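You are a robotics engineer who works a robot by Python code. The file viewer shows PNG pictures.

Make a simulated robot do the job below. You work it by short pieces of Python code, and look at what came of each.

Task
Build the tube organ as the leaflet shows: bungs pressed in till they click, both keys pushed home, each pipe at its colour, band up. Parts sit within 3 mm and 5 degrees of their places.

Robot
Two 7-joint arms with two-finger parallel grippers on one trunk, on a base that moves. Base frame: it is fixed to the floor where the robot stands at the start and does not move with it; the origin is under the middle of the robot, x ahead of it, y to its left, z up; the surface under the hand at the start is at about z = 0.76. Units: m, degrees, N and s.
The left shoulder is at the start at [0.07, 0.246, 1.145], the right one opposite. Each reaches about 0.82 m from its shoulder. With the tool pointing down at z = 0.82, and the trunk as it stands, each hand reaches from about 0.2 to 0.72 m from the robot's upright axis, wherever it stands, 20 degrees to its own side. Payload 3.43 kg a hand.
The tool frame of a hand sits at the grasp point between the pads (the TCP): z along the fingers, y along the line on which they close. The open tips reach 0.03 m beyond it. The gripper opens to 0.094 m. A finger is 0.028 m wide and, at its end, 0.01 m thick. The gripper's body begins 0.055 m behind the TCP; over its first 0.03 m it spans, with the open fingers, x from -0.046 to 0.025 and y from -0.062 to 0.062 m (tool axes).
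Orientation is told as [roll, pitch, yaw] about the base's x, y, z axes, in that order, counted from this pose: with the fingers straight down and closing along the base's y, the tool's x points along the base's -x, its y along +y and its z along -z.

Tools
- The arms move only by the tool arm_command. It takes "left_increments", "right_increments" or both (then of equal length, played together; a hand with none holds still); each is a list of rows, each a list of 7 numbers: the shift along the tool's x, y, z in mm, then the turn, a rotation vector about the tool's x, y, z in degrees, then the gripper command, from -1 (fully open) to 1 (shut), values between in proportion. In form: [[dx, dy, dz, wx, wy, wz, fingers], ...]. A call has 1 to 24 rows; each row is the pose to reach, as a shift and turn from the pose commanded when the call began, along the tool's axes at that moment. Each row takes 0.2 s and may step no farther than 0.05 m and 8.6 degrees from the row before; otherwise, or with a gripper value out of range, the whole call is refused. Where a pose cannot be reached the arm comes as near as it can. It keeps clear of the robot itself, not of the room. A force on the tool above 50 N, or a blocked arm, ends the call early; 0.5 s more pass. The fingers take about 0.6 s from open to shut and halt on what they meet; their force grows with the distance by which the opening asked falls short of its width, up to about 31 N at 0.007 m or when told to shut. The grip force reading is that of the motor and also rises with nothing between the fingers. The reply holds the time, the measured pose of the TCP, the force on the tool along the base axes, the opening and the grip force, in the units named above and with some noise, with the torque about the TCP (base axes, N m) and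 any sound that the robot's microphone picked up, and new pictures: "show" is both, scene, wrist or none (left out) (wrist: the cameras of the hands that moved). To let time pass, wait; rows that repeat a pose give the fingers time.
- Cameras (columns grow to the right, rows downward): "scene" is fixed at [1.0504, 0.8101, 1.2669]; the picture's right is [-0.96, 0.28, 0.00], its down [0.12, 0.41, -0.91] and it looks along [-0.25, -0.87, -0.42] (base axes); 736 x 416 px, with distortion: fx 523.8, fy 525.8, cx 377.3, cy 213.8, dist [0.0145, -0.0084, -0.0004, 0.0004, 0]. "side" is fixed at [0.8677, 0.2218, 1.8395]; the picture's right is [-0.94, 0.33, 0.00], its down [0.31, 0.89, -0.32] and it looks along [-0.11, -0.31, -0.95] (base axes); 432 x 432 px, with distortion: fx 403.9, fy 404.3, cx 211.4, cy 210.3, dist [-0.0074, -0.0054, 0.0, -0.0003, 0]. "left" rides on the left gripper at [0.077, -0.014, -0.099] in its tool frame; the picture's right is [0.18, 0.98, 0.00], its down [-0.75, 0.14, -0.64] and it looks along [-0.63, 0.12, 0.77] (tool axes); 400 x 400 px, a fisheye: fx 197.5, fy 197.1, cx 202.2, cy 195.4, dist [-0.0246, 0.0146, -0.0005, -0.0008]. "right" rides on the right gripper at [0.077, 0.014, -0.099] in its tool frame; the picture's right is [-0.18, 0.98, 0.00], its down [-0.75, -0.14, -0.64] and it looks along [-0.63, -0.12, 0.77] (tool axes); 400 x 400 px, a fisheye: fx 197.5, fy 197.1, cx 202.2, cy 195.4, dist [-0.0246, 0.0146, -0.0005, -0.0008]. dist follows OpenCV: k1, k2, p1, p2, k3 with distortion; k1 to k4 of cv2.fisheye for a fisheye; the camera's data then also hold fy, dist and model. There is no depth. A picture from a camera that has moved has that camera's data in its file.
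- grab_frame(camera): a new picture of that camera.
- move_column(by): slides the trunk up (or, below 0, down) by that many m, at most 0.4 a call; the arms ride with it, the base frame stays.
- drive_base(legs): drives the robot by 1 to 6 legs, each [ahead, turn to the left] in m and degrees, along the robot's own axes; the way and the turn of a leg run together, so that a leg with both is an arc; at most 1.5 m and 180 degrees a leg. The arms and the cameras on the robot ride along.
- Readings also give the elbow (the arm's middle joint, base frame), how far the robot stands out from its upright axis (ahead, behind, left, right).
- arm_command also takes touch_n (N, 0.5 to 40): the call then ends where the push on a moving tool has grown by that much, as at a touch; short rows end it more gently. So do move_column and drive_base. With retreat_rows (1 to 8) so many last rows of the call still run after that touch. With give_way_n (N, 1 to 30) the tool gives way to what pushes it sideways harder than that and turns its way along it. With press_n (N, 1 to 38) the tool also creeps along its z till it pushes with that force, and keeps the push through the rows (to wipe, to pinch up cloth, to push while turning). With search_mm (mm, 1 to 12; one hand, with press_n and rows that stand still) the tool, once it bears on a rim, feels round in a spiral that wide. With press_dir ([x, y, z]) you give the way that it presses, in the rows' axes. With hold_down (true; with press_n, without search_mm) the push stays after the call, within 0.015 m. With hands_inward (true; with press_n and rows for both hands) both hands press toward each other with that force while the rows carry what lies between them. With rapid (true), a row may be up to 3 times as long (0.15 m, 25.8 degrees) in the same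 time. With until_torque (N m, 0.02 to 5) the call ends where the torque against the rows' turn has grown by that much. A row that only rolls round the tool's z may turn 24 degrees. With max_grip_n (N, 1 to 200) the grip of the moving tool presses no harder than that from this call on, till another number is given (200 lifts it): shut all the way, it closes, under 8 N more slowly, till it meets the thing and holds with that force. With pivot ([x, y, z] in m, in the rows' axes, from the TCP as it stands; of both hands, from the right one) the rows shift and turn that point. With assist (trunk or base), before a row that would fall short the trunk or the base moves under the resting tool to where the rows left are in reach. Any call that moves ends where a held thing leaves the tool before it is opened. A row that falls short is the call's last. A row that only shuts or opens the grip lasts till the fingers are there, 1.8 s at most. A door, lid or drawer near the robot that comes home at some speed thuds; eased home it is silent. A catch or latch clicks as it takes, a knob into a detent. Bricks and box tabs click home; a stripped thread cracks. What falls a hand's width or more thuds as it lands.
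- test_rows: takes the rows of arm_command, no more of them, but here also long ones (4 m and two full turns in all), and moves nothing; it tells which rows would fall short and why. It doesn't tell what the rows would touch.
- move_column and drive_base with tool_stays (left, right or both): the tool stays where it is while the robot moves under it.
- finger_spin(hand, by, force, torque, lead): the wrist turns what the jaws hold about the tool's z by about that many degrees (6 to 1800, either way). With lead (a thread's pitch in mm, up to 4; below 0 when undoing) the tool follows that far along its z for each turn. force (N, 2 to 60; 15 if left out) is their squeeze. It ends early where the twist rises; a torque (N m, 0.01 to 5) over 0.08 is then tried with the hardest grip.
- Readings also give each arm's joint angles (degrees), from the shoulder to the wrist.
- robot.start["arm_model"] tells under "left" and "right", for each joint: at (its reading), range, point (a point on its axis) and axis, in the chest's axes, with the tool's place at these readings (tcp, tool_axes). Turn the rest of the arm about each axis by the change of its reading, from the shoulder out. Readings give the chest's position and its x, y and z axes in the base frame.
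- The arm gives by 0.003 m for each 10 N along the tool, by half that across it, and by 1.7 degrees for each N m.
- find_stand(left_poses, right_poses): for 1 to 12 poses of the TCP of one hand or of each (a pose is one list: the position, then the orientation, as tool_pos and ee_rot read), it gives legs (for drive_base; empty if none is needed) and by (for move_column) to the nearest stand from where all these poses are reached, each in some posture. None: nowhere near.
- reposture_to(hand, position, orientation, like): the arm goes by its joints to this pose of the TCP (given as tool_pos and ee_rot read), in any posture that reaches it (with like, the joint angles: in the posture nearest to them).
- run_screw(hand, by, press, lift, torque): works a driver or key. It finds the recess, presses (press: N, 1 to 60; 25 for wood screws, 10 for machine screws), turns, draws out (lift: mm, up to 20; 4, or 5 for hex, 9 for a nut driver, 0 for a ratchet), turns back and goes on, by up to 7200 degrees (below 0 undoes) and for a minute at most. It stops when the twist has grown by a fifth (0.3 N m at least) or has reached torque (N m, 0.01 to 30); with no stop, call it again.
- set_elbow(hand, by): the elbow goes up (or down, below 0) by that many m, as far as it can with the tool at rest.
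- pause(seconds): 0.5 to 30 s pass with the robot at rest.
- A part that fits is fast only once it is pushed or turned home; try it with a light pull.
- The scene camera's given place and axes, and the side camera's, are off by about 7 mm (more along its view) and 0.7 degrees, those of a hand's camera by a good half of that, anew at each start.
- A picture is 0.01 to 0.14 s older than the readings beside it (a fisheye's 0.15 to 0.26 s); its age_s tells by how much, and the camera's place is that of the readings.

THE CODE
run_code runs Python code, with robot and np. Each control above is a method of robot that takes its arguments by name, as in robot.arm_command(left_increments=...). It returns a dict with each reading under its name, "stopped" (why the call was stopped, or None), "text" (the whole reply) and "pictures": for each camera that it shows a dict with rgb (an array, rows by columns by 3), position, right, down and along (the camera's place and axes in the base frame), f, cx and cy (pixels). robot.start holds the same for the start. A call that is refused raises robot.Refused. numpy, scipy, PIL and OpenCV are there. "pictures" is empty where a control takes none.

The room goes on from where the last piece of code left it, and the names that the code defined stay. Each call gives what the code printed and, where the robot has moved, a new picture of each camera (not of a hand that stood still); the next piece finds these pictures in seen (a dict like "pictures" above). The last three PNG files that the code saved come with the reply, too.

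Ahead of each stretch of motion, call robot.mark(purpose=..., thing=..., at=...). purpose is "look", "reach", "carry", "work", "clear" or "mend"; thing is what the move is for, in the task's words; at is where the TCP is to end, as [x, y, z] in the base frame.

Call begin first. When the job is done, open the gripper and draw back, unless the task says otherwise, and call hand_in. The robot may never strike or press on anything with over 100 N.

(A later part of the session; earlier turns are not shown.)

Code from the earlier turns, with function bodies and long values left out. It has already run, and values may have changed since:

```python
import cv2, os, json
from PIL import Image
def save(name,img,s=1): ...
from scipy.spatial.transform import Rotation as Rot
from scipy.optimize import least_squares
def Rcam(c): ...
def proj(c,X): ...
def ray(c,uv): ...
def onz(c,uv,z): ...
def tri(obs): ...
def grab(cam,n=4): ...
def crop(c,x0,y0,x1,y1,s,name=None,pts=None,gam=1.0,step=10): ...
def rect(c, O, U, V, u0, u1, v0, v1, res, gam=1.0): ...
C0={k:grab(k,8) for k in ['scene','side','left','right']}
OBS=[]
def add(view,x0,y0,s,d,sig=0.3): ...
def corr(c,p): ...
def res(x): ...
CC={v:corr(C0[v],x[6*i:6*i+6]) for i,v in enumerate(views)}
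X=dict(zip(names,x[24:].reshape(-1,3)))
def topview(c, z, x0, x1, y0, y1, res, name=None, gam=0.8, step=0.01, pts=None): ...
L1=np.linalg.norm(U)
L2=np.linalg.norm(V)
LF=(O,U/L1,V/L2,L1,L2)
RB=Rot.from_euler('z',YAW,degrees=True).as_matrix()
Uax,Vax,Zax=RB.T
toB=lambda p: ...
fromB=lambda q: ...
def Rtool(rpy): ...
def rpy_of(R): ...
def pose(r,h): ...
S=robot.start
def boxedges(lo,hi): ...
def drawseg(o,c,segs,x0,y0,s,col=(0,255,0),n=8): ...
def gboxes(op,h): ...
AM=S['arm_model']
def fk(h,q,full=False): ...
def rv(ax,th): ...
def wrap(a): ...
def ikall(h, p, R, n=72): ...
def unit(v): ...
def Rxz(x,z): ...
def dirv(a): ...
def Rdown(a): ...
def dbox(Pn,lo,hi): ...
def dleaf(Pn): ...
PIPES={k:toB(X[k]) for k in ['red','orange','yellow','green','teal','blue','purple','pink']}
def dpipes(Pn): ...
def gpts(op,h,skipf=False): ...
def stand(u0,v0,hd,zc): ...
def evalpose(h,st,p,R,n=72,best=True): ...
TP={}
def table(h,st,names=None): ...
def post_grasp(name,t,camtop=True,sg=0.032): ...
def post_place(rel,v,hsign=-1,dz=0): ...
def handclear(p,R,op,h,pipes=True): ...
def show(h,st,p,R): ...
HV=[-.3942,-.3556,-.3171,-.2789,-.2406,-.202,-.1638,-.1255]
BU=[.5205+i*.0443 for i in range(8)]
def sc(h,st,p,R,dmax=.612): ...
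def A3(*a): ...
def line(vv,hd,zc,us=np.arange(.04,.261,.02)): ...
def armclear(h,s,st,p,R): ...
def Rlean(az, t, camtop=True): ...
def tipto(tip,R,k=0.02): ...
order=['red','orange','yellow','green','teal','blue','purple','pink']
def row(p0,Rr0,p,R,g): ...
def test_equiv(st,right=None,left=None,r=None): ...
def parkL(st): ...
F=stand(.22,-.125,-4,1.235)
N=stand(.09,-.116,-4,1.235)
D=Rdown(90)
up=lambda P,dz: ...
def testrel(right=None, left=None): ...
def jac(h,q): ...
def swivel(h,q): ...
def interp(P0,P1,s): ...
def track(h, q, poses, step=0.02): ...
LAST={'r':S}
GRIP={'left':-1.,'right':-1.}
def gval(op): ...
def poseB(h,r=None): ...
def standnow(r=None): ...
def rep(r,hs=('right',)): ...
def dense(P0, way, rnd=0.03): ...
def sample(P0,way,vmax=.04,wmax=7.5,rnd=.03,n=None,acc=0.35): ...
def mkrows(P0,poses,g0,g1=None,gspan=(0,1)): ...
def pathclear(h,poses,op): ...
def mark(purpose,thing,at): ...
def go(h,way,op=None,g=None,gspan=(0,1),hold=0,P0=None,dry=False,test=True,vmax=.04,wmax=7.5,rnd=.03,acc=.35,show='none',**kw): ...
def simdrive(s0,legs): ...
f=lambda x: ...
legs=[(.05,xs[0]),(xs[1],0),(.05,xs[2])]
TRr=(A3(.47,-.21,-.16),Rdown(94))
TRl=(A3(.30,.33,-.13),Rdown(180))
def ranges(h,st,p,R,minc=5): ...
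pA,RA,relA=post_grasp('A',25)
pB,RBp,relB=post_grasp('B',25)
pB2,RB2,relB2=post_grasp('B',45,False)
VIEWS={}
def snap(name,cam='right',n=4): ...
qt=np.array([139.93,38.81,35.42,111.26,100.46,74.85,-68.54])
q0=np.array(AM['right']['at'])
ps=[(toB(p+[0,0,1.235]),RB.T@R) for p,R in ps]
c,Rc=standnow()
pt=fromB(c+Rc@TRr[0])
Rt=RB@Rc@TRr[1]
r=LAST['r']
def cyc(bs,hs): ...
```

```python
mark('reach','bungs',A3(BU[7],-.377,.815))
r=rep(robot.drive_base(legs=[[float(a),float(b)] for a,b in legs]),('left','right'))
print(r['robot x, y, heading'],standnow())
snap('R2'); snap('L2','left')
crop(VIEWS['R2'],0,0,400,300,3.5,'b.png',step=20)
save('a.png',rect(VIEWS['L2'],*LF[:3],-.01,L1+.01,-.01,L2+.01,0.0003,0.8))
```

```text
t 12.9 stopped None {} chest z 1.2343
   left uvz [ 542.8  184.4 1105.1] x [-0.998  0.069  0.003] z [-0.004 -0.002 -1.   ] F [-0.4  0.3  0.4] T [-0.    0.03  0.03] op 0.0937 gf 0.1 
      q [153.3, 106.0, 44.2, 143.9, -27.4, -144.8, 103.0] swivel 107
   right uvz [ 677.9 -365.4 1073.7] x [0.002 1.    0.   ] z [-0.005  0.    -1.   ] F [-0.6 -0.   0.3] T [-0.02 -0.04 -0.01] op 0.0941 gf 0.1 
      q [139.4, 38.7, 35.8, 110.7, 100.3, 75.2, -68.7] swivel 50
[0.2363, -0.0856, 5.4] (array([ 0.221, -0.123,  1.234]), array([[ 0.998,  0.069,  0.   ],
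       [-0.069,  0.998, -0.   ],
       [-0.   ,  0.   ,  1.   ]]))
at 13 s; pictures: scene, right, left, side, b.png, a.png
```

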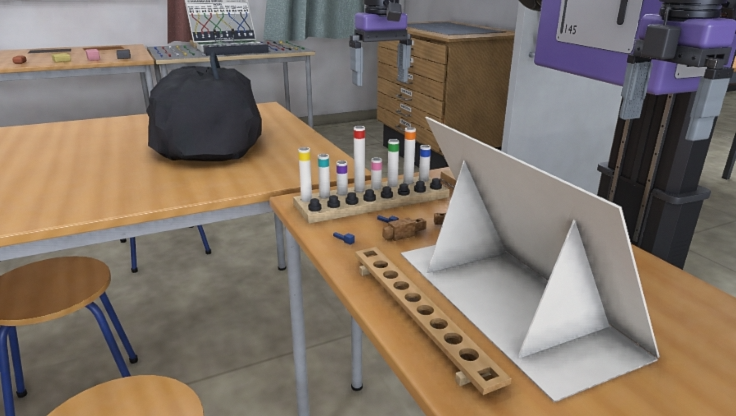

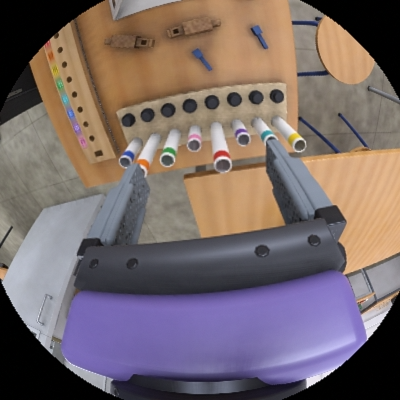

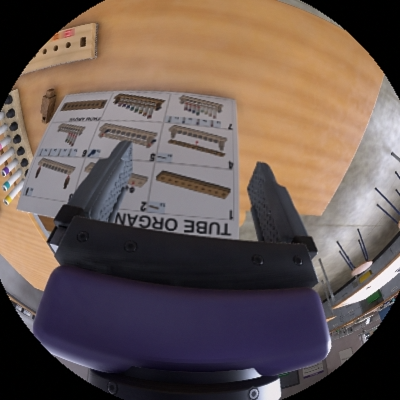

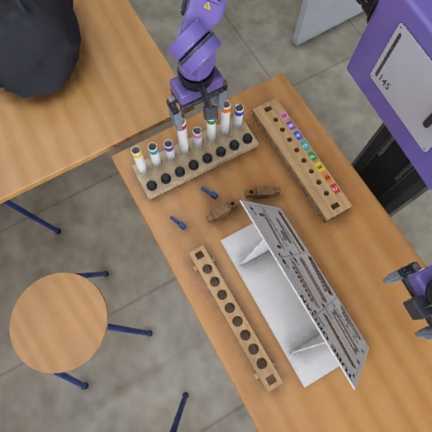

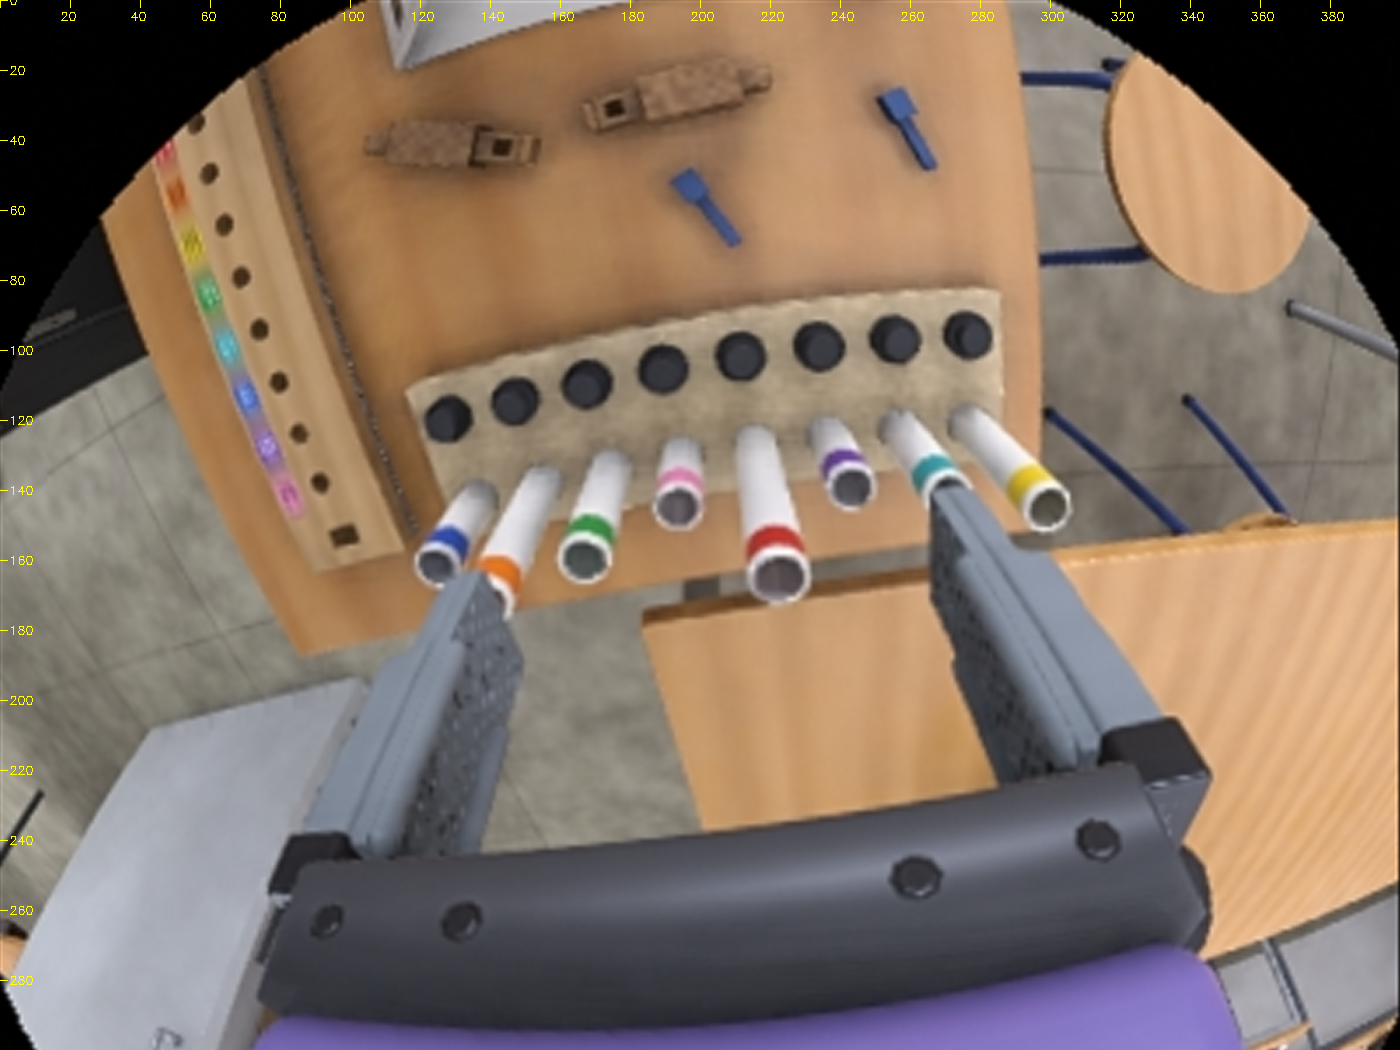

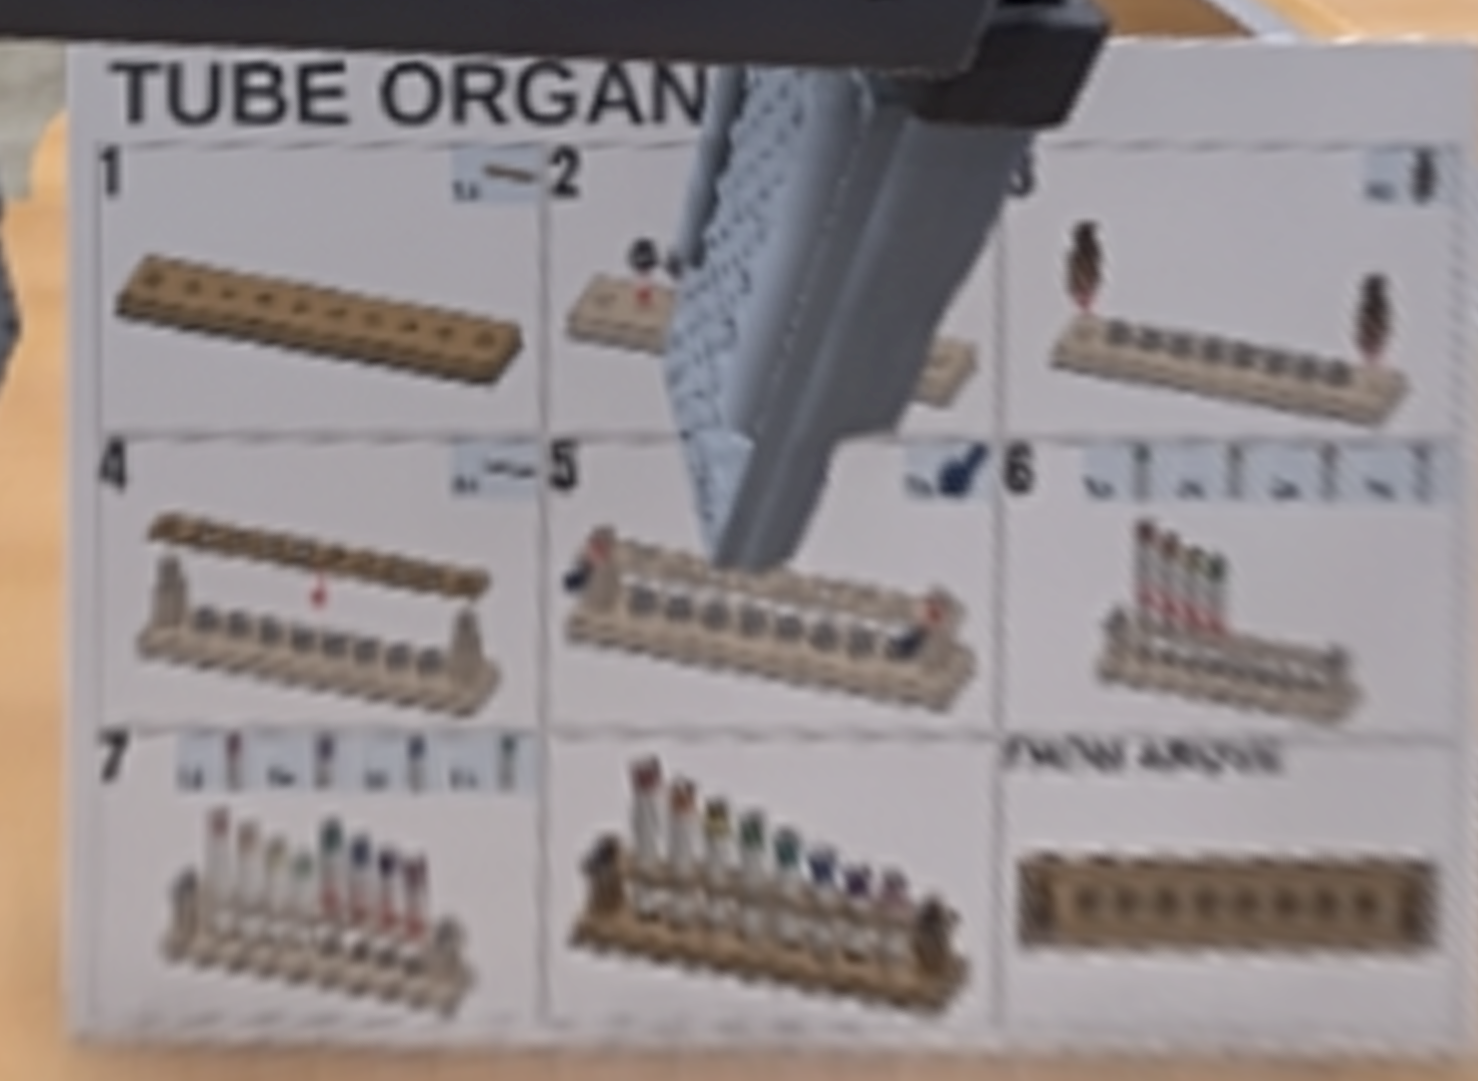

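```python
for k,c in VIEWS.items():
    h=c['cam']; p,R=pose(c['reading'],h); print(k,(R.T@(c['position']-p)*1000).round(2),(Rcam(c)@R).round(4).ravel())
g=robot.grab_frame(camera='right')['pictures']['right']
print(g['position']*1000,seen['right']['position']*1000,VIEWS['R2']['position']*1000,g['along']*1000,seen['right']['along']*1000,VIEWS['R2']['along']*1000)
from scipy import ndimage as ndi
def blob(c,P,rad,dark=True,srch=2.0,dbg=False,nrm=None):
    # centre of a dark patch on the level plane through P (base frame); gives its pixel
    res=0.0002; W=rad*srch+.002
    o=rect(c,P,Uax,Vax,-W,W,-W,W,res).astype(float); g=o.mean(2) if dark else -o.mean(2)
    n=g.shape[0]; yy,xx=np.mgrid[:n,:g.shape[1]]; ctr=np.array([W/res,W/res])
    sm=ndi.uniform_filter(g,int(rad/res)); sm[np.hypot(xx-ctr[0],yy-ctr[1])>rad*(srch-.9)/res]=1e9
    j=np.unravel_index(np.argmin(sm),sm.shape); ctr=np.array([j[1],j[0]],float)
    for it in range(4):
        rr=np.hypot(xx-ctr[0],yy-ctr[1])*res
        lo=np.percentile(g[rr<rad*.75],75); hi=np.median(g[(rr>rad*1.35)&(rr<rad*1.75)])
        w=np.clip((hi-g)/(hi-lo+1e-6),0,1); w=np.clip((w-.3)/.4,0,1)*(rr<rad*1.6)
        ctr=np.array([(w*xx).sum(),(w*yy).sum()])/max(w.sum(),1e-6)
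    Q=P+Uax*(ctr[0]*res-W)+Vax*(ctr[1]*res-W)
    return proj(c,Q),Q,np.sqrt(w.sum()/np.pi)*res,hi-lo
for k in ['s_right','R1','R2','s_left','L1','L2']:
    c=VIEWS[k]; print(k)
    for n in ['M0']+['H%d'%i for i in range(1,9)]+['M9']:
        uv=proj(c,X[n])
        if np.hypot(*(uv-[202,195]))>212 or uv.min()<6: continue
        uv,Q,rr,ct=blob(c,X[n],.0065 if n[0]=='H' else .0095,srch=3.2); print('  ',n,uv.round(2),(toB(Q-X[n])*1000).round(1),round(rr*1000,2),round(ct))
```

```text
s_left [ 77.83 -14.76 -99.3 ] [ 0.183  0.983 -0.002 -0.755  0.139 -0.641 -0.63   0.119  0.767]
s_right [  76.9    14.53 -100.03] [-0.183  0.983 -0.003 -0.752 -0.142 -0.643 -0.633 -0.116  0.765]
L1 [ 76.82 -15.55 -98.85] [ 0.184  0.983 -0.001 -0.751  0.14  -0.645 -0.634  0.12   0.764]
R1 [ 76.61  14.9  -99.09] [-0.185  0.983 -0.002 -0.753 -0.144 -0.642 -0.631 -0.117  0.767]
R2 [ 77.37  12.76 -99.87] [-0.182  0.983 -0.002 -0.753 -0.141 -0.642 -0.632 -0.115  0.766]
L2 [ 76.11 -12.87 -99.41] [ 0.183  0.983 -0.001 -0.754  0.14  -0.642 -0.631  0.118  0.767]
[ 729.2 -170.8 1173.5] [ 729.2 -170.8 1173.5] [ 729.2 -170.8 1173.5] [ -15.7 -642.8 -765.9] [ -15.7 -642.8 -765.9] [ -15.7 -642.8 -765.9]
s_right
   M0 [216.74 134.73] [-0.1  6.7  0. ] 10.25 96
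   H1 [237.16 128.42] [-0.7  6.6  0. ] 7.17 117
   H2 [255.67 123.26] [-0.9  6.6  0. ] 7.25 113
   H3 [273.6  118.51] [-1.   6.3  0. ] 7.15 122
   H4 [290.92 114.31] [-1.1  6.7  0. ] 7.07 126
   H5 [307.21 110.63] [-1.3  6.7  0. ] 7.25 122
   H6 [322.37 107.56] [-1.3  6.3  0. ] 7.12 124
   H7 [336.42 104.84] [-1.4  6.3  0. ] 7.18 125
   H8 [349.36 102.63] [-1.6  6.3  0. ] 7.13 124
   M9 [362.36 100.55] [-1.8  5.8  0. ] 10.31 107
R1
   M0 [208.25 158.88] [-7.9 13.2  0. ] 10.23 99
   H1 [203.39 142.77] [-7.5 12.6  0. ] 7.37 87
   H2 [198.42 126.97] [-7.4 12.4  0. ] 7.18 96
   H3 [193.2  110.31] [-6.8 12.   0. ] 7.19 110
   H4 [187.58  92.99] [-6.3 12.1  0. ] 7.26 106
   H5 [181.85  75.  ] [-5.6 12.4  0. ] 7.23 106
   H6 [175.82  56.95] [-5.1 12.6  0. ] 7.26 111
   H7 [169.72  39.07] [-4.5 13.2  0. ] 7.32 114
   H8 [163.74  21.55] [-3.9 14.   0. ] 7.38 108
   M9 [164.09  -4.12] [12.8 24.9  0. ] 11.48 35
R2
   M0 [ 98.23 153.02] [-8.6  5.2  0. ] 10.24 88
   H1 [ 91.43 137.83] [-8.5  5.7  0. ] 7.19 94
   H2 [ 85.35 123.81] [-8.9  5.3  0. ] 7.02 85
   H3 [ 79.63 109.12] [-8.1  5.4  0. ] 7.22 101
   H4 [74.  94.1] [-7.8  6.1  0. ] 7.19 100
   H5 [68.73 79.13] [-7.8  6.4  0. ] 7.09 97
   H6 [63.96 64.18] [-7.5  6.4  0. ] 7.26 94
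   H7 [59.7  49.49] [-6.9  6.6  0. ] 7.25 92
s_left
   H2 [60.14 38.55] [-3.9 -4.   0. ] 7.28 99
   H3 [74.62 33.26] [-3.5 -4.1  0. ] 7.24 105
   H4 [90.57 28.14] [-3.3 -4.   0. ] 7.16 115
   H5 [108.01  23.59] [-2.9 -4.1  0. ] 7.26 114
   H6 [126.99  19.62] [-2.6 -4.3  0. ] 7.41 109
   H7 [147.17  16.46] [-2.3 -4.4  0. ] 7.44 109
   H8 [168.54  14.49] [-2.  -4.3  0. ] 7.34 109
   M9 [192.83  13.65] [-1.8 -4.6  0. ] 10.5 103
L1
   H1 [  4.79 144.62] [-0.9 -9.5  0. ] 6.92 80
   H2 [ 10.23 143.24] [-0.9 -8.9  0. ] 7.03 75
   H3 [ 15.98 141.59] [-1.3 -8.9  0. ] 7.13 90
   H4 [ 22.2  140.13] [-1.  -9.1  0. ] 6.96 95
   H5 [ 29.03 138.49] [-1.2 -9.   0. ] 7.11 109
   H6 [ 36.57 137.02] [-0.5 -9.   0. ] 7.13 103
   H7 [ 44.64 135.44] [-0.1 -9.2  0. ] 7.11 111
   H8 [ 53.61 133.82] [ 0.1 -8.6  0. ] 7.22 108
   M9 [ 64.33 131.97] [ 0.3 -9.   0. ] 10.26 102
L2
   H7 [55.43 47.82] [-1.  -7.1  0. ] 7.1 109
   H8 [67.81 44.62] [-0.9 -6.7  0. ] 7.11 110
   M9 [82.62 41.53] [-0.4 -7.3  0. ] 10.37 103
at 13 s; pictures: none, as the robot has not moved
```

```python
ims=[]
for c,boxes in ((VIEWS['R2'],((120,155,160,215),(255,130,295,190))),(VIEWS['L2'],((100,132,140,192),(240,152,280,212)))):
    for b in boxes: ims.append(crop(c,*b,9,gam=0.7,step=5))
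save('a.png',np.hstack(ims))
ims=[]
for c,boxes in ((VIEWS['s_right'],((120,155,160,215),(255,130,295,190))),(VIEWS['L1'],((100,132,140,192),(240,152,280,212)))):
    for b in boxes: ims.append(crop(c,*b,9,gam=0.7,step=5))
save('b.png',np.hstack(ims))
```

```text
at 13 s; pictures: a.png, b.png
```

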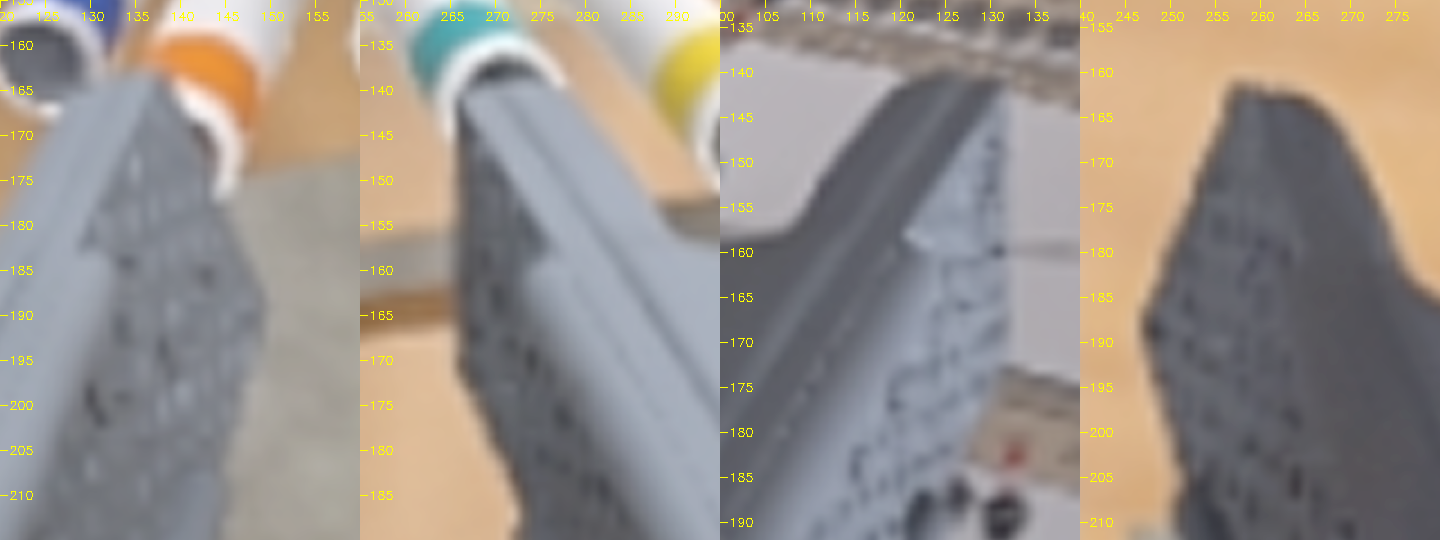

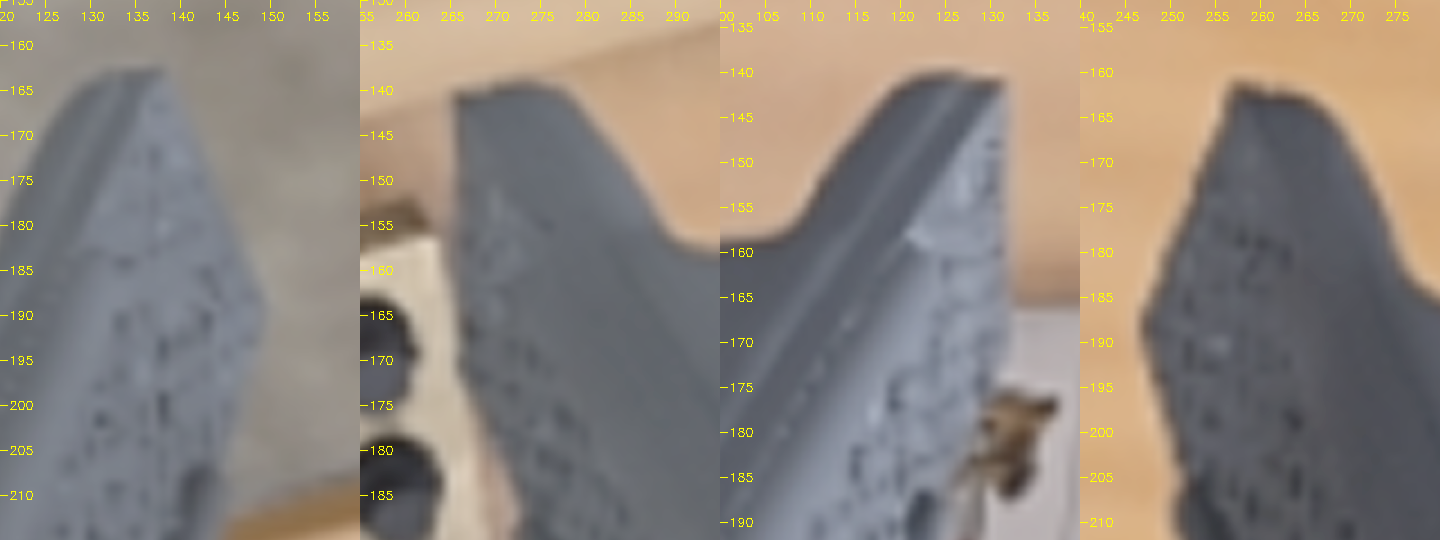

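```python
OB=[({'left':'s_left','right':'s_right'}.get(v,v),n,uv,s) for v,n,uv,s in OBS if not (v in('left','right') and n[0] in 'HM') and not (v=='left' and n=='tc1') and not (v=='right' and n=='bc0')]
def addholes(k,c=None,skip=(),srch=3.2,sig=.15):
    c=c or VIEWS[k]
    for n in ['M0']+['H%d'%i for i in range(1,9)]+['M9']:
        uv=proj(c,X[n])
        if n in skip or np.hypot(*(uv-[202,195]))>210 or uv.min()<8: continue
        uv,Q,rr,ct=blob(c,X[n],.007 if n[0]=='H' else .010,srch=srch)
        if abs(rr-(.0072 if n[0]=='H' else .0103))<.0005: OB.append((k,n,uv,sig if n[0]=='H' else .3))
for k in ['s_right','R1','R2','s_left','L1','L2']: addholes(k,skip=('M9',) if k=='R1' else ())
def add2(view,x0,y0,s,d,sig=0.35):
    for k,p in d.items(): OB.append((view,k,np.array([x0+p[0]/s,y0+p[1]/s]),sig))
add2('R1',0,0,3.5,dict(green=(1084,582),pink=(1114,535),red=(1246,600),purple=(1229,517),teal=(1294,527),yellow=(1353,535),pAh=(959,181),pBh=(1056,168)))
add2('R2',0,0,3.5,dict(blue=(438,565),green=(584,559),pink=(678,507),red=(778,577),purple=(850,487),yellow=(1047,509),pAh=(502,148),pBh=(614,108)))
TIPS={'right':[((1,-1),(138.4,162.4)),((-1,-1),(149.6,188.3)),((1,1),(265.2,139.9)),((-1,1),(265.7,170.3))],
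      'left':[((1,-1),(131.7,140.6)),((-1,-1),(132.0,170.5)),((1,1),(256.8,160.7)),((-1,1),(246.4,187.7))]}
MT={'right':np.array([.077,.014,-.0994]),'left':np.array([.077,-.014,-.0994])}
def nomR(h):
    s=1 if h=='right' else -1
    return Rcam(dict(right=[-.183*s,.983,0],down=[-.7525,-.1403*s,-.6433],along=[-.6323,-.1178*s,.7657]))
MR={h:nomR(h) for h in MT}
def toolof(c):
    h=c['cam']; R=Rcam(c).T@MR[h]; return c['position']-R@MT[h],R
def camat(h,p,R,m,base=None):
    d=dict(base or C0[h]); Rc=(R@Rot.from_rotvec(m[3:]).as_matrix()@MR[h].T).T
    d['position']=p+R@(MT[h]+m[:3]); d['right'],d['down'],d['along']=Rc; return d
def bundle(sp=.0003,sr=.04,verbose=True):
    global X,CC,MOUNT
    hv=sorted({o[0] for o in OB}-{'scene','side'}); nm=sorted({o[1] for o in OB if sum(q[1]==o[1] for q in OB)>1})
    tools={k:toolof(VIEWS[k]) for k in hv}; n0=25+6*len(hv)
    byv={v:[o for o in OB if o[0]==v and o[1] in nm] for v in hv+['scene','side']}
    idx={v:[nm.index(o[1]) for o in L] for v,L in byv.items()}; uvs={v:np.array([o[2] for o in L]) for v,L in byv.items()}; sgs={v:np.array([o[3] for o in L])[:,None] for v,L in byv.items()}
    def cams(x):
        cs={'scene':corr(C0['scene'],x[0:6]),'side':corr(C0['side'],x[6:12])}; M={'left':x[12:18],'right':x[18:24]}
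        for i,k in enumerate(hv):
            e=x[25+6*i:31+6*i]; h=VIEWS[k]['cam']; p,R=tools[k]
            cs[k]=camat(h,p+e[:3],Rot.from_rotvec(e[3:]).as_matrix()@R,M[h],VIEWS[k])
        return cs,M
    def res(x):
        cs,M=cams(x); P=x[n0:].reshape(-1,3); r=[((proj(cs[v],P[idx[v]])-uvs[v])/sgs[v]).ravel() for v in byv]
        for h in M:
            c=camat(h,np.zeros(3),np.eye(3),M[h])
            r.append(np.ravel([(proj(c,[a*(.0135+x[24]),b*.047,.03])-uv)/.5 for (a,b),uv in TIPS[h]]))
        r.append(x[:12]/np.tile([.006]*3+[.009]*3,2)); r.append(x[12:24]/np.tile([.003]*3+[.007]*3,2)); r.append([x[24]/.001])
        r.append(x[25:n0]/np.tile([sp]*3+[np.radians(sr)]*3,len(hv)))
        for grp in (['M0','M9']+['H%d'%i for i in range(1,9)],['R%d'%i for i in range(10)],['tc0','tc1','tc2','tc3']):
            z=P[[nm.index(g) for g in grp],2]; r.append((z-z.mean())/0.0001)
        return np.concatenate(r)
    x0=np.r_[np.zeros(n0),np.ravel([X[n] for n in nm])]
    sol=least_squares(res,x0,loss='soft_l1',x_scale=0.01,max_nfev=40); x=sol.x; cs,M=cams(x)
    X=dict(X,**dict(zip(nm,x[n0:].reshape(-1,3)))); CC=dict(CC,**cs); MOUNT=M
    if verbose:
        print('rms',np.sqrt(np.mean(sol.fun**2)),'tipw',x[24]); cov=np.sqrt(np.diag(np.linalg.inv(sol.jac.T@sol.jac)))
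        for i,k in enumerate(['scene','side','left','right']): print(k,(x[6*i:6*i+3]*1000).round(2),np.degrees(x[6*i+3:6*i+6]).round(3),'+-',(cov[6*i:6*i+3]*1000).round(2),np.degrees(cov[6*i+3:6*i+6]).round(2))
        for i,k in enumerate(hv):
            e=x[25+6*i:31+6*i]; P=x[n0:].reshape(-1,3); print(k,(e[:3]*1000).round(2),np.degrees(e[3:]).round(3),'px rms',np.sqrt(np.mean((proj(cs[k],P[idx[k]])-uvs[k])**2)).round(2))
        for h in M: print(h,[(proj(camat(h,np.zeros(3),np.eye(3),M[h]),[a*(.0135+x[24]),b*.047,.03])-uv).round(1) for (a,b),uv in TIPS[h]])
bundle()
for n in ['M0']+['H%d'%i for i in range(1,9)]+['M9','R0','R9','tc0','tc2','ls0','ls1','pAh','pBh']+order: print(n,(toB(X[n])*1000).round(1))
```

```text
rms 1.3541771240984686 tipw -0.00039379550865986505
scene [  1.99 -10.42 -11.25] [ 0.446  0.786 -0.658] +- [3.54 3.55 3.98] [0.18 0.21 0.15]
side [  0.93  -2.97 -16.17] [ 0.207  0.185 -0.753] +- [3.51 4.12 3.18] [0.22 0.18 0.14]
left [-0.07  6.83  2.1 ] [-0.124 -0.067 -0.013] +- [0.52 0.35 0.53] [0.1  0.13 0.07]
right [-2.58 -1.89  4.51] [-0.517  0.026  0.044] +- [0.53 0.36 0.53] [0.08 0.14 0.12]
L1 [ 0.04  0.17 -0.11] [ 0.03 -0.    0.01] px rms 0.07
L2 [-0.07 -0.06  0.05] [-0.011  0.008 -0.005] px rms 0.06
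R1 [ 0.98 -3.2   0.18] [-0.27  -0.687  0.378] px rms 0.33
R2 [-0.13  1.76 -0.01] [0.032 0.049 0.002] px rms 0.18
s_left [-0.01 -0.03  0.2 ] [-0.011 -0.009 -0.009] px rms 0.2
s_right [-0.15 -0.03 -0.33] [-0.007  0.016 -0.124] px rms 0.16
left [array([0.2, 0.4]), array([0.2, 0. ]), array([-0.2, -0.1]), array([-0.2, -0.5])]
right [array([-0.1, -0.6]), array([0. , 0.3]), array([-0.1,  0.3]), array([-0.2,  0.3])]
M0 [ 413.1 -428.7  784.1]
H1 [ 413.3 -387.   784.1]
H2 [ 413.5 -349.2  784.1]
H3 [ 413.7 -311.4  784.1]
H4 [ 413.8 -273.5  784.1]
H5 [ 414.  -235.6  784.1]
H6 [ 414.2 -197.6  784.1]
H7 [ 414.5 -159.8  784.1]
H8 [ 414.8 -121.6  784.1]
M9 [415.  -79.9 784.1]
R0 [ 803.9 -140.9  780.8]
R9 [800.3 208.1 780.8]
tc0 [ 494.5 -457.4  776.8]
tc2 [ 849.9 -349.1  776.8]
ls0 [ 733.3 -152.3  760.2]
ls1 [737.6 266.7 760. ]
pAh [ 594.5 -227.   783.2]
pBh [ 655.7 -222.5  782.8]
red [ 692.4 -435.9  928.7]
orange [ 561.9 -432.4  913. ]
yellow [ 824.3 -437.6  894.7]
green [ 605.  -433.3  887.9]
teal [ 780.3 -436.6  873.9]
blue [ 517.5 -431.5  863.2]
purple [ 736.2 -436.1  852. ]
pink [ 648.3 -434.7  846.7]
at 13 s; pictures: none, as the robot has not moved
```

```python
print(sorted(os.listdir('pics'))[:60])
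for k,c in VIEWS.items():
    h=c['cam']; r=c['reading']; p,R=toolof(c); pf,Rf=fk(h,r[h+'_joint angles']); Ra=np.array(r['chest axes']).T
    pf=np.array(r['chest position'])+Ra@pf; Rf=Ra@Rf
    print(k,'age',c['age_s'],'fk-cam',((pf-p)*1000).round(1),Rot.from_matrix(Rf@R.T).as_rotvec(degrees=True).round(2))
```

```text
['000_left.json', '000_left.png', '000_right.json', '000_right.png', '000_scene.json', '000_scene.png', '000_side.json', '000_side.png', '001_left.json', '001_left.png', '001_right.json', '001_right.png', '001_scene.json', '001_scene.png', '001_side.json', '001_side.png', '002_scene.json', '002_scene.png', '003_scene.json', '003_scene.png', '004_scene.json', '004_scene.png', '005_scene.json', '005_scene.png', '006_scene.json', '006_scene.png', '007_scene.json', '007_scene.png', '008_scene.json', '008_scene.png', '009_scene.json', '009_scene.png', '010_side.json', '010_side.png', '011_side.json', '011_side.png', '012_side.json', '012_side.png', '013_side.json', '013_side.png', '014_side.json', '014_side.png', '015_side.json', '015_side.png', '016_side.json', '016_side.png', '017_side.json', '017_side.png', '018_left.json', '018_left.png', '019_left.json', '019_left.png', '020_left.json', '020_left.png', '021_left.json', '021_left.png', '022_left.json', '022_left.png', '023_left.json', '023_left.png']
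s_left age 0.234 fk-cam [1.5 1.5 1.3] [-0.05 -0.14 -0.08]
s_right age 0.201 fk-cam [ 0.2 -0.   0.7] [ 0.01 -0.02 -0.06]
L1 age 0.231 fk-cam [ 1.9  1.6 -0.2] [0.01 0.04 0.03]
R1 age 0.215 fk-cam [-0.3  0.9 -0.3] [-0.16  0.18  0.14]
R2 age 0.227 fk-cam [ 0.   0.5 -0.1] [-0.08 -0.06  0.06]
L2 age 0.226 fk-cam [-0.1 -0.3 -0.4] [ 0.02 -0.15 -0.07]
at 13 s; pictures: none, as the robot has not moved
```

```python
fs=sorted(f for f in os.listdir('pics') if f.endswith('_right.png'))
for f in fs[8:]:
    j=json.load(open('pics/'+f[:-4]+'.json')); c=dict(C0['right']); c.update({k:(np.array(v) if isinstance(v,list) else v) for k,v in j.items()}); c['rgb']=np.array(Image.open('pics/'+f).convert('RGB'))
    print(f,j['position'],j['along'],j.get('age_s'),[blob(c,X[n],.007,srch=3.2)[0].round(2).tolist() for n in ('H2','H6')])
```

```text
032_right.png [0.3264, -0.3573, 1.1467] [0.6329, -0.1172, -0.7654] 0.201 [[255.67, 123.26], [322.37, 107.56]]
033_right.png [0.3264, -0.3573, 1.1467] [0.6329, -0.1172, -0.7654] 0.201 [[255.67, 123.26], [322.37, 107.57]]
037_right.png [0.3264, -0.3573, 1.1467] [0.6329, -0.1172, -0.7654] 0.201 [[255.67, 123.27], [322.37, 107.56]]
048_right.png [0.3264, -0.3573, 1.1467] [0.6329, -0.1172, -0.7654] 0.201 [[255.67, 123.27], [322.37, 107.56]]
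056_right.png [0.3264, -0.3573, 1.1467] [0.6329, -0.1172, -0.7654] 0.201 [[255.67, 123.26], [322.37, 107.56]]
057_right.png [0.3264, -0.3573, 1.1467] [0.6329, -0.1172, -0.7654] 0.201 [[255.67, 123.27], [322.37, 107.56]]
058_right.png [0.3264, -0.3573, 1.1467] [0.6329, -0.1172, -0.7654] 0.201 [[255.67, 123.26], [322.37, 107.56]]
059_right.png [0.3264, -0.3573, 1.1467] [0.6329, -0.1172, -0.7654] 0.201 [[255.67, 123.26], [322.37, 107.56]]
060_right.png [0.3264, -0.3573, 1.1467] [0.6329, -0.1172, -0.7654] 0.201 [[255.67, 123.26], [322.37, 107.56]]
061_right.png [0.3264, -0.3573, 1.1467] [0.6329, -0.1172, -0.7654] 0.201 [[255.67, 123.27], [322.37, 107.56]]
062_right.png [0.3264, -0.3573, 1.1467] [0.6329, -0.1172, -0.7654] 0.201 [[255.68, 123.26], [322.37, 107.56]]
071_right.png [0.4821, -0.1322, 1.1738] [-0.0745, -0.6363, -0.7679] 0.215 [[198.42, 126.97], [175.83, 56.95]]
072_right.png [0.4821, -0.1322, 1.1738] [-0.0745, -0.6363, -0.7679] 0.215 [[198.41, 126.97], [175.82, 56.95]]
073_right.png [0.4821, -0.1322, 1.1738] [-0.0745, -0.6363, -0.7679] 0.215 [[198.41, 126.97], [175.82, 56.95]]
074_right.png [0.4821, -0.1322, 1.1738] [-0.0745, -0.6363, -0.7679] 0.215 [[198.41, 126.98], [175.82, 56.95]]
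075_right.png [0.4821, -0.1322, 1.1738] [-0.0745, -0.6363, -0.7679] 0.215 [[198.42, 126.98], [175.82, 56.95]]
083_right.png [0.4821, -0.1322, 1.1738] [-0.0745, -0.6363, -0.7679] 0.215 [[198.42, 126.98], [175.82, 56.95]]
085_right.png [0.7292, -0.1708, 1.1735] [-0.0157, -0.6428, -0.7659] 0.227 [[85.36, 123.81], [63.96, 64.18]]
086_right.png [0.7292, -0.1708, 1.1735] [-0.0157, -0.6428, -0.7659] 0.227 [[85.34, 123.82], [63.96, 64.18]]
087_right.png [0.7292, -0.1708, 1.1735] [-0.0157, -0.6428, -0.7659] 0.227 [[85.35, 123.82], [63.96, 64.18]]
088_right.png [0.7292, -0.1708, 1.1735] [-0.0157, -0.6428, -0.7659] 0.227 [[85.36, 123.81], [63.96, 64.18]]
093_right.png [0.7292, -0.1708, 1.1735] [-0.0157, -0.6428, -0.7659] 0.227 [[85.35, 123.81], [63.96, 64.19]]
094_right.png [0.7292, -0.1708, 1.1735] [-0.0157, -0.6428, -0.7659] 0.227 [[85.35, 123.82], [63.96, 64.18]]
at 13 s; pictures: none, as the robot has not moved
```

```python
r=rep(robot.pause(seconds=0.5),('right',))
snap('R3'); snap('L3','left')
for a,b,ns in (('R2','R3',('H2','H6')),('L2','L3',('H8','M9'))):
    print((VIEWS[a]['position']-VIEWS[b]['position'])*1000,(VIEWS[a]['along']-VIEWS[b]['along'])*1000,[(blob(VIEWS[a],X[n],.007,srch=3.2)[0]-blob(VIEWS[b],X[n],.007,srch=3.2)[0]).round(2) for n in ns])
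```

```text
t 13.5 stopped None {'right_mean force': [-0.38, 0.03, 0.31]} chest z 1.2343
   right uvz [ 677.8 -365.6 1073.7] x [0.002 1.    0.   ] z [-0.005  0.    -1.   ] F [ 0.1 -0.  -0.2] T [-0.01  0.01  0.03] op 0.0941 gf 0.1 
      q [139.4, 38.7, 35.8, 110.7, 100.3, 75.2, -68.7] swivel 50
[0.  0.2 0. ] [ 0.6  0.2 -0.2] [array([-0.52, -0.01]), array([ 0.01, -0.29])]
[-0.2  0.   0. ] [-0.4  0.3 -0.3] [array([ 0.01, -0.04]), array([-0.02,  0.06])]
at 13 s; pictures: scene, side
```

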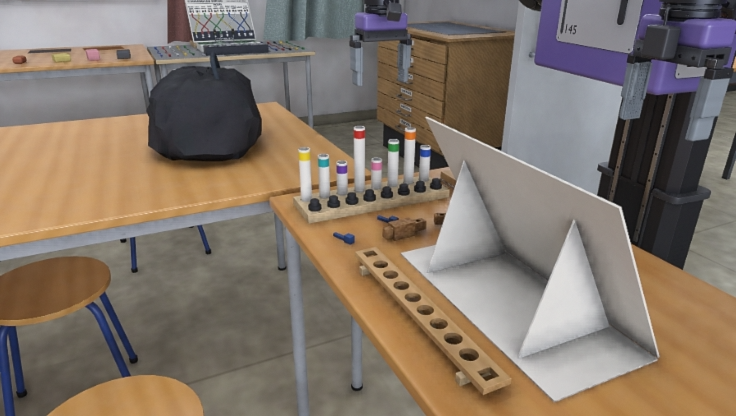

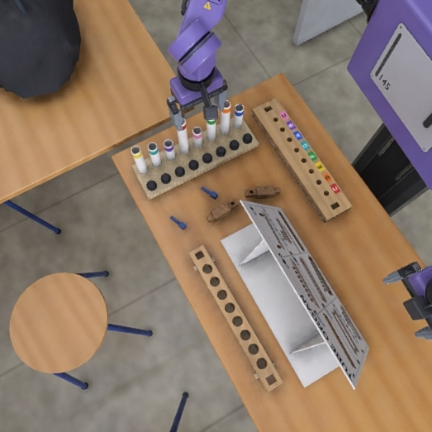

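```python
OB=[(v,n,uv,max(s,.25)) for v,n,uv,s in OB]
addholes('R3',sig=.25); addholes('L3',sig=.25)
LOOSE={'R1':20}
def bundle(sp=.0004,sr=.05,verbose=True,tipsig=.5):
    global X,CC,MOUNT
    hv=sorted({o[0] for o in OB}-{'scene','side'}); nm=sorted({o[1] for o in OB if sum(q[1]==o[1] for q in OB)>1})
    tools={k:toolof(VIEWS[k]) for k in hv}; n0=25+6*len(hv)
    byv={v:[o for o in OB if o[0]==v and o[1] in nm] for v in hv+['scene','side']}
    idx={v:[nm.index(o[1]) for o in L] for v,L in byv.items()}; uvs={v:np.array([o[2] for o in L]) for v,L in byv.items()}; sgs={v:np.array([o[3] for o in L])[:,None] for v,L in byv.items()}
    pri=np.concatenate([np.array([sp]*3+[np.radians(sr)]*3)*LOOSE.get(k,1) for k in hv])
    def cams(x):
        cs={'scene':corr(C0['scene'],x[0:6]),'side':corr(C0['side'],x[6:12])}; M={'left':x[12:18],'right':x[18:24]}
        for i,k in enumerate(hv):
            e=x[25+6*i:31+6*i]; h=VIEWS[k]['cam']; p,R=tools[k]
            cs[k]=camat(h,p+e[:3],Rot.from_rotvec(e[3:]).as_matrix()@R,M[h],VIEWS[k])
        return cs,M
    def res(x):
        cs,M=cams(x); P=x[n0:].reshape(-1,3); r=[((proj(cs[v],P[idx[v]])-uvs[v])/sgs[v]).ravel() for v in byv]
        for h in M:
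            c=camat(h,np.zeros(3),np.eye(3),M[h])
            r.append(np.ravel([(proj(c,[a*(.0135+x[24]),b*.047,.03])-uv)/tipsig for (a,b),uv in TIPS[h]]))
        r.append(x[:12]/np.tile([.006]*3+[.009]*3,2)); r.append(x[12:24]/np.tile([.003]*3+[.007]*3,2)); r.append([x[24]/.001])
        r.append(x[25:n0]/pri)
        for grp in (['M0','M9']+['H%d'%i for i in range(1,9)],['R%d'%i for i in range(10)],['tc0','tc1','tc2','tc3']):
            z=P[[nm.index(g) for g in grp],2]; r.append((z-z.mean())/0.0001)
        return np.concatenate(r)
    x0=np.r_[np.zeros(n0),np.ravel([X[n] for n in nm])]
    sol=least_squares(res,x0,x_scale=0.01,max_nfev=30); x=sol.x; cs,M=cams(x)
    X=dict(X,**dict(zip(nm,x[n0:].reshape(-1,3)))); CC=dict(CC,**cs); MOUNT=M
    if verbose:
        print('rms',np.sqrt(np.mean(sol.fun**2)),'tipw',x[24]); cov=np.sqrt(np.diag(np.linalg.inv(sol.jac.T@sol.jac)))
        for i,k in enumerate(['scene','side','left','right']): print(k,(x[6*i:6*i+3]*1000).round(2),np.degrees(x[6*i+3:6*i+6]).round(3),'+-',(cov[6*i:6*i+3]*1000).round(2),np.degrees(cov[6*i+3:6*i+6]).round(2))
        for i,k in enumerate(hv):
            e=x[25+6*i:31+6*i]; P=x[n0:].reshape(-1,3); print(k,(e[:3]*1000).round(2),np.degrees(e[3:]).round(3),'px rms',np.sqrt(np.mean((proj(cs[k],P[idx[k]])-uvs[k])**2)).round(2))
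        for h in M: print(h,[(proj(camat(h,np.zeros(3),np.eye(3),M[h]),[a*(.0135+x[24]),b*.047,.03])-uv).round(1) for (a,b),uv in TIPS[h]])
bundle()
for n in ['M0']+['H%d'%i for i in range(1,9)]+['M9','R0','R9','tc0','tc2','ls0','ls1','pAh','pBh']+order: print(n,(toB(X[n])*1000).round(1))
```

```text
rms 0.545649612884851 tipw -0.00036959877607612037
scene [  1.46 -11.    -8.71] [ 0.46   0.604 -0.682] +- [2.9  2.53 2.98] [0.14 0.16 0.12]
side [ -0.63  -3.89 -14.2 ] [ 0.223  0.061 -0.789] +- [3.04 3.53 2.26] [0.19 0.15 0.11]
left [0.29 6.97 1.96] [-0.051 -0.149  0.029] +- [0.47 0.34 0.49] [0.1  0.12 0.06]
right [-2.6  -1.29  4.28] [-0.379  0.093  0.25 ] +- [0.46 0.31 0.44] [0.07 0.1  0.08]
L1 [ 0.02  0.24 -0.24] [0.053 0.008 0.009] px rms 0.07
L2 [-0.04 -0.09  0.07] [-0.014  0.005 -0.001] px rms 0.05
L3 [-0.15 -0.08  0.06] [-0.013  0.014 -0.012] px rms 0.06
R1 [-1.38 -1.03 -0.48] [-0.963 -1.258  0.599] px rms 0.25
R2 [ 0.28  0.25 -0.25] [ 0.006 -0.003  0.071] px rms 0.16
R3 [-0.03  0.16  0.05] [-0.     0.004 -0.031] px rms 0.09
s_left [-0.03 -0.22  0.38] [-0.028 -0.032 -0.008] px rms 0.21
s_right [-0.06 -0.17  0.03] [ 0.002  0.003 -0.04 ] px rms 0.16
left [array([0.4, 0.5]), array([0.4, 0.1]), array([-0.2, -0.1]), array([-0.2, -0.5])]
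right [array([ 0.1, -0.5]), array([0.2, 0.5]), array([-0.3,  0.3]), array([-0.2,  0.3])]
M0 [ 413.  -429.6  784.2]
H1 [ 413.2 -387.7  784.2]
H2 [ 413.4 -350.   784.2]
H3 [ 413.6 -312.1  784.2]
H4 [ 413.6 -274.3  784.2]
H5 [ 413.9 -236.4  784.2]
H6 [ 414.2 -198.4  784.2]
H7 [ 414.4 -160.6  784.2]
H8 [ 414.8 -122.5  784.2]
M9 [415.1 -80.6 784.2]
R0 [ 804.3 -141.7  782.2]
R9 [800.9 207.5 782.2]
tc0 [ 494.1 -458.4  777.4]
tc2 [ 849.6 -350.8  777.4]
ls0 [ 733.7 -153.   761.4]
ls1 [738.2 266.1 761.2]
pAh [ 594.6 -227.9  783.6]
pBh [ 655.9 -223.4  783.8]
red [ 692.3 -436.4  930.1]
orange [ 561.7 -433.3  913.8]
yellow [ 824.  -438.6  896.2]
green [ 604.9 -434.   888.8]
teal [ 780.4 -437.2  875.6]
blue [ 517.3 -432.4  863.7]
purple [ 736.1 -436.7  853.4]
pink [ 648.2 -435.5  847.9]
at 13 s; pictures: none, as the robot has not moved
```

```python
def cur(h):
    c=robot.grab_frame(camera=h)['pictures'][h]; c['cam']=h; p,R=toolof(c); return toB(p),RB.T@R
def calcam(c):
    h=c['cam']; p,R=toolof(c); return camat(h,p,R,MOUNT[h],c)
def look(name,cam='right',n=3):
    c=snap(name,cam,n); CC[name]=calcam(c); return CC[name]
def go(h,way,op=None,g=None,gspan=(0,1),hold=0,P0=None,dry=False,test=True,vmax=.04,wmax=7.5,rnd=.03,acc=.35,show='none',**kw):
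    P0=P0 or cur(h); g1=gval(op) if op is not None else (GRIP[h] if g is None else g)
    poses=sample(P0,way,vmax,wmax,rnd,acc=acc); rows=mkrows(P0,poses,GRIP[h],g1,gspan); rows+=[rows[-1]]*hold
    if len(rows)>24: raise ValueError('rows %d'%len(rows))
    if test or dry:
        t=robot.test_rows(**{h+'_increments':rows})['text']
        if dry: print(len(rows),'rows',t,pathclear(h,poses,max(LAST['r'][h+'_opening'],(1-g1)*.047))); return poses
        if 'every row' not in t: raise ValueError(t)
    r=robot.arm_command(**{h+'_increments':rows},show=show,**kw); GRIP[h]=g1
    rep(r,(h,)); p,R=cur(h)
    print('      cam-pose',(p*1000).round(1),'off aim',((p-way[-1][0])*1000).round(1),Rot.from_matrix(R@way[-1][1].T).as_rotvec(degrees=True).round(2))
    return r
PIPES={k:toB(X[k]) for k in order}
def topB(c,z,u0,u1,v0,v1,res,name=None,gam=0.8,step=0.01,pts=None,circ=None):
    # table axes: u to the right, v upward
    o=rect(c,[0,0,z],Uax,-Vax,u0,u1,-v1,-v0,res,gam).copy()
    for x in np.arange(np.ceil(u0/step)*step,u1,step):
        k=int(round((x-u0)/res)); cv2.line(o,(k,0),(k,8),(255,255,0),1); cv2.putText(o,'%d'%round(x*1000),(k-12,20),0,.4,(255,255,0),1)
    for y in np.arange(np.ceil(v0/step)*step,v1,step):
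        k=int(round((v1-y)/res)); cv2.line(o,(0,k),(8,k),(255,255,0),1); cv2.putText(o,'%d'%round(y*1000),(9,k+4),0,.4,(255,255,0),1)
    for p in (pts if pts is not None else []): cv2.circle(o,(int(round((p[0]-u0)/res)),int(round((v1-p[1])/res))),2,(0,255,0),-1)
    for p in (circ if circ is not None else []): cv2.circle(o,(int(round((p[0]-u0)/res*16)),int(round((v1-p[1])/res*16))),int(p[2]/res*16),(0,255,0),1,cv2.LINE_AA,4)
    if name: Image.fromarray(o).save(name)
    return o
topB(CC['R3'],.785,.49,.87,-.42,-.34,.0003,'b.png',gam=.5)
mark('reach','bung',A3(.824,-.375,.817))
way=[(A3(.80,-.36,.97),D),(A3(.824,-.366,.865),D)]
go('right',way,op=.034,dry=True)
go('right',way,op=.034,hold=2)
c=look('b8pre'); crop(c,60,20,360,250,4.5,'a.png',gam=.6)
```

```text
9 rows every row is in reach {'leaf': 139, 'pipes': 32, 'zmin': np.float64(75.0)}
t 15.8 stopped None {"right joints allow a turn about the tool's z of": [270.0, -80.0], 'right_mean force': [0.92, 0.14, -0.52]} chest z 1.2343
   right uvz [ 823.3 -364.7  867.6] x [ 0.004  1.    -0.002] z [-0.002 -0.002 -1.   ] F [ 0.1  0.9 -0.5] T [ 0.    0.02 -0.02] op 0.0343 gf 0.0 
      q [93.5, 16.9, 43.6, 56.3, 104.4, 65.8, -84.0] swivel 47
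      cam-pose [ 824.3 -364.9  866.7] off aim [0.3 1.1 1.7] [ 0.05  0.11 -0.04]
at 16 s; pictures: scene, right, side, b.png, a.png
```

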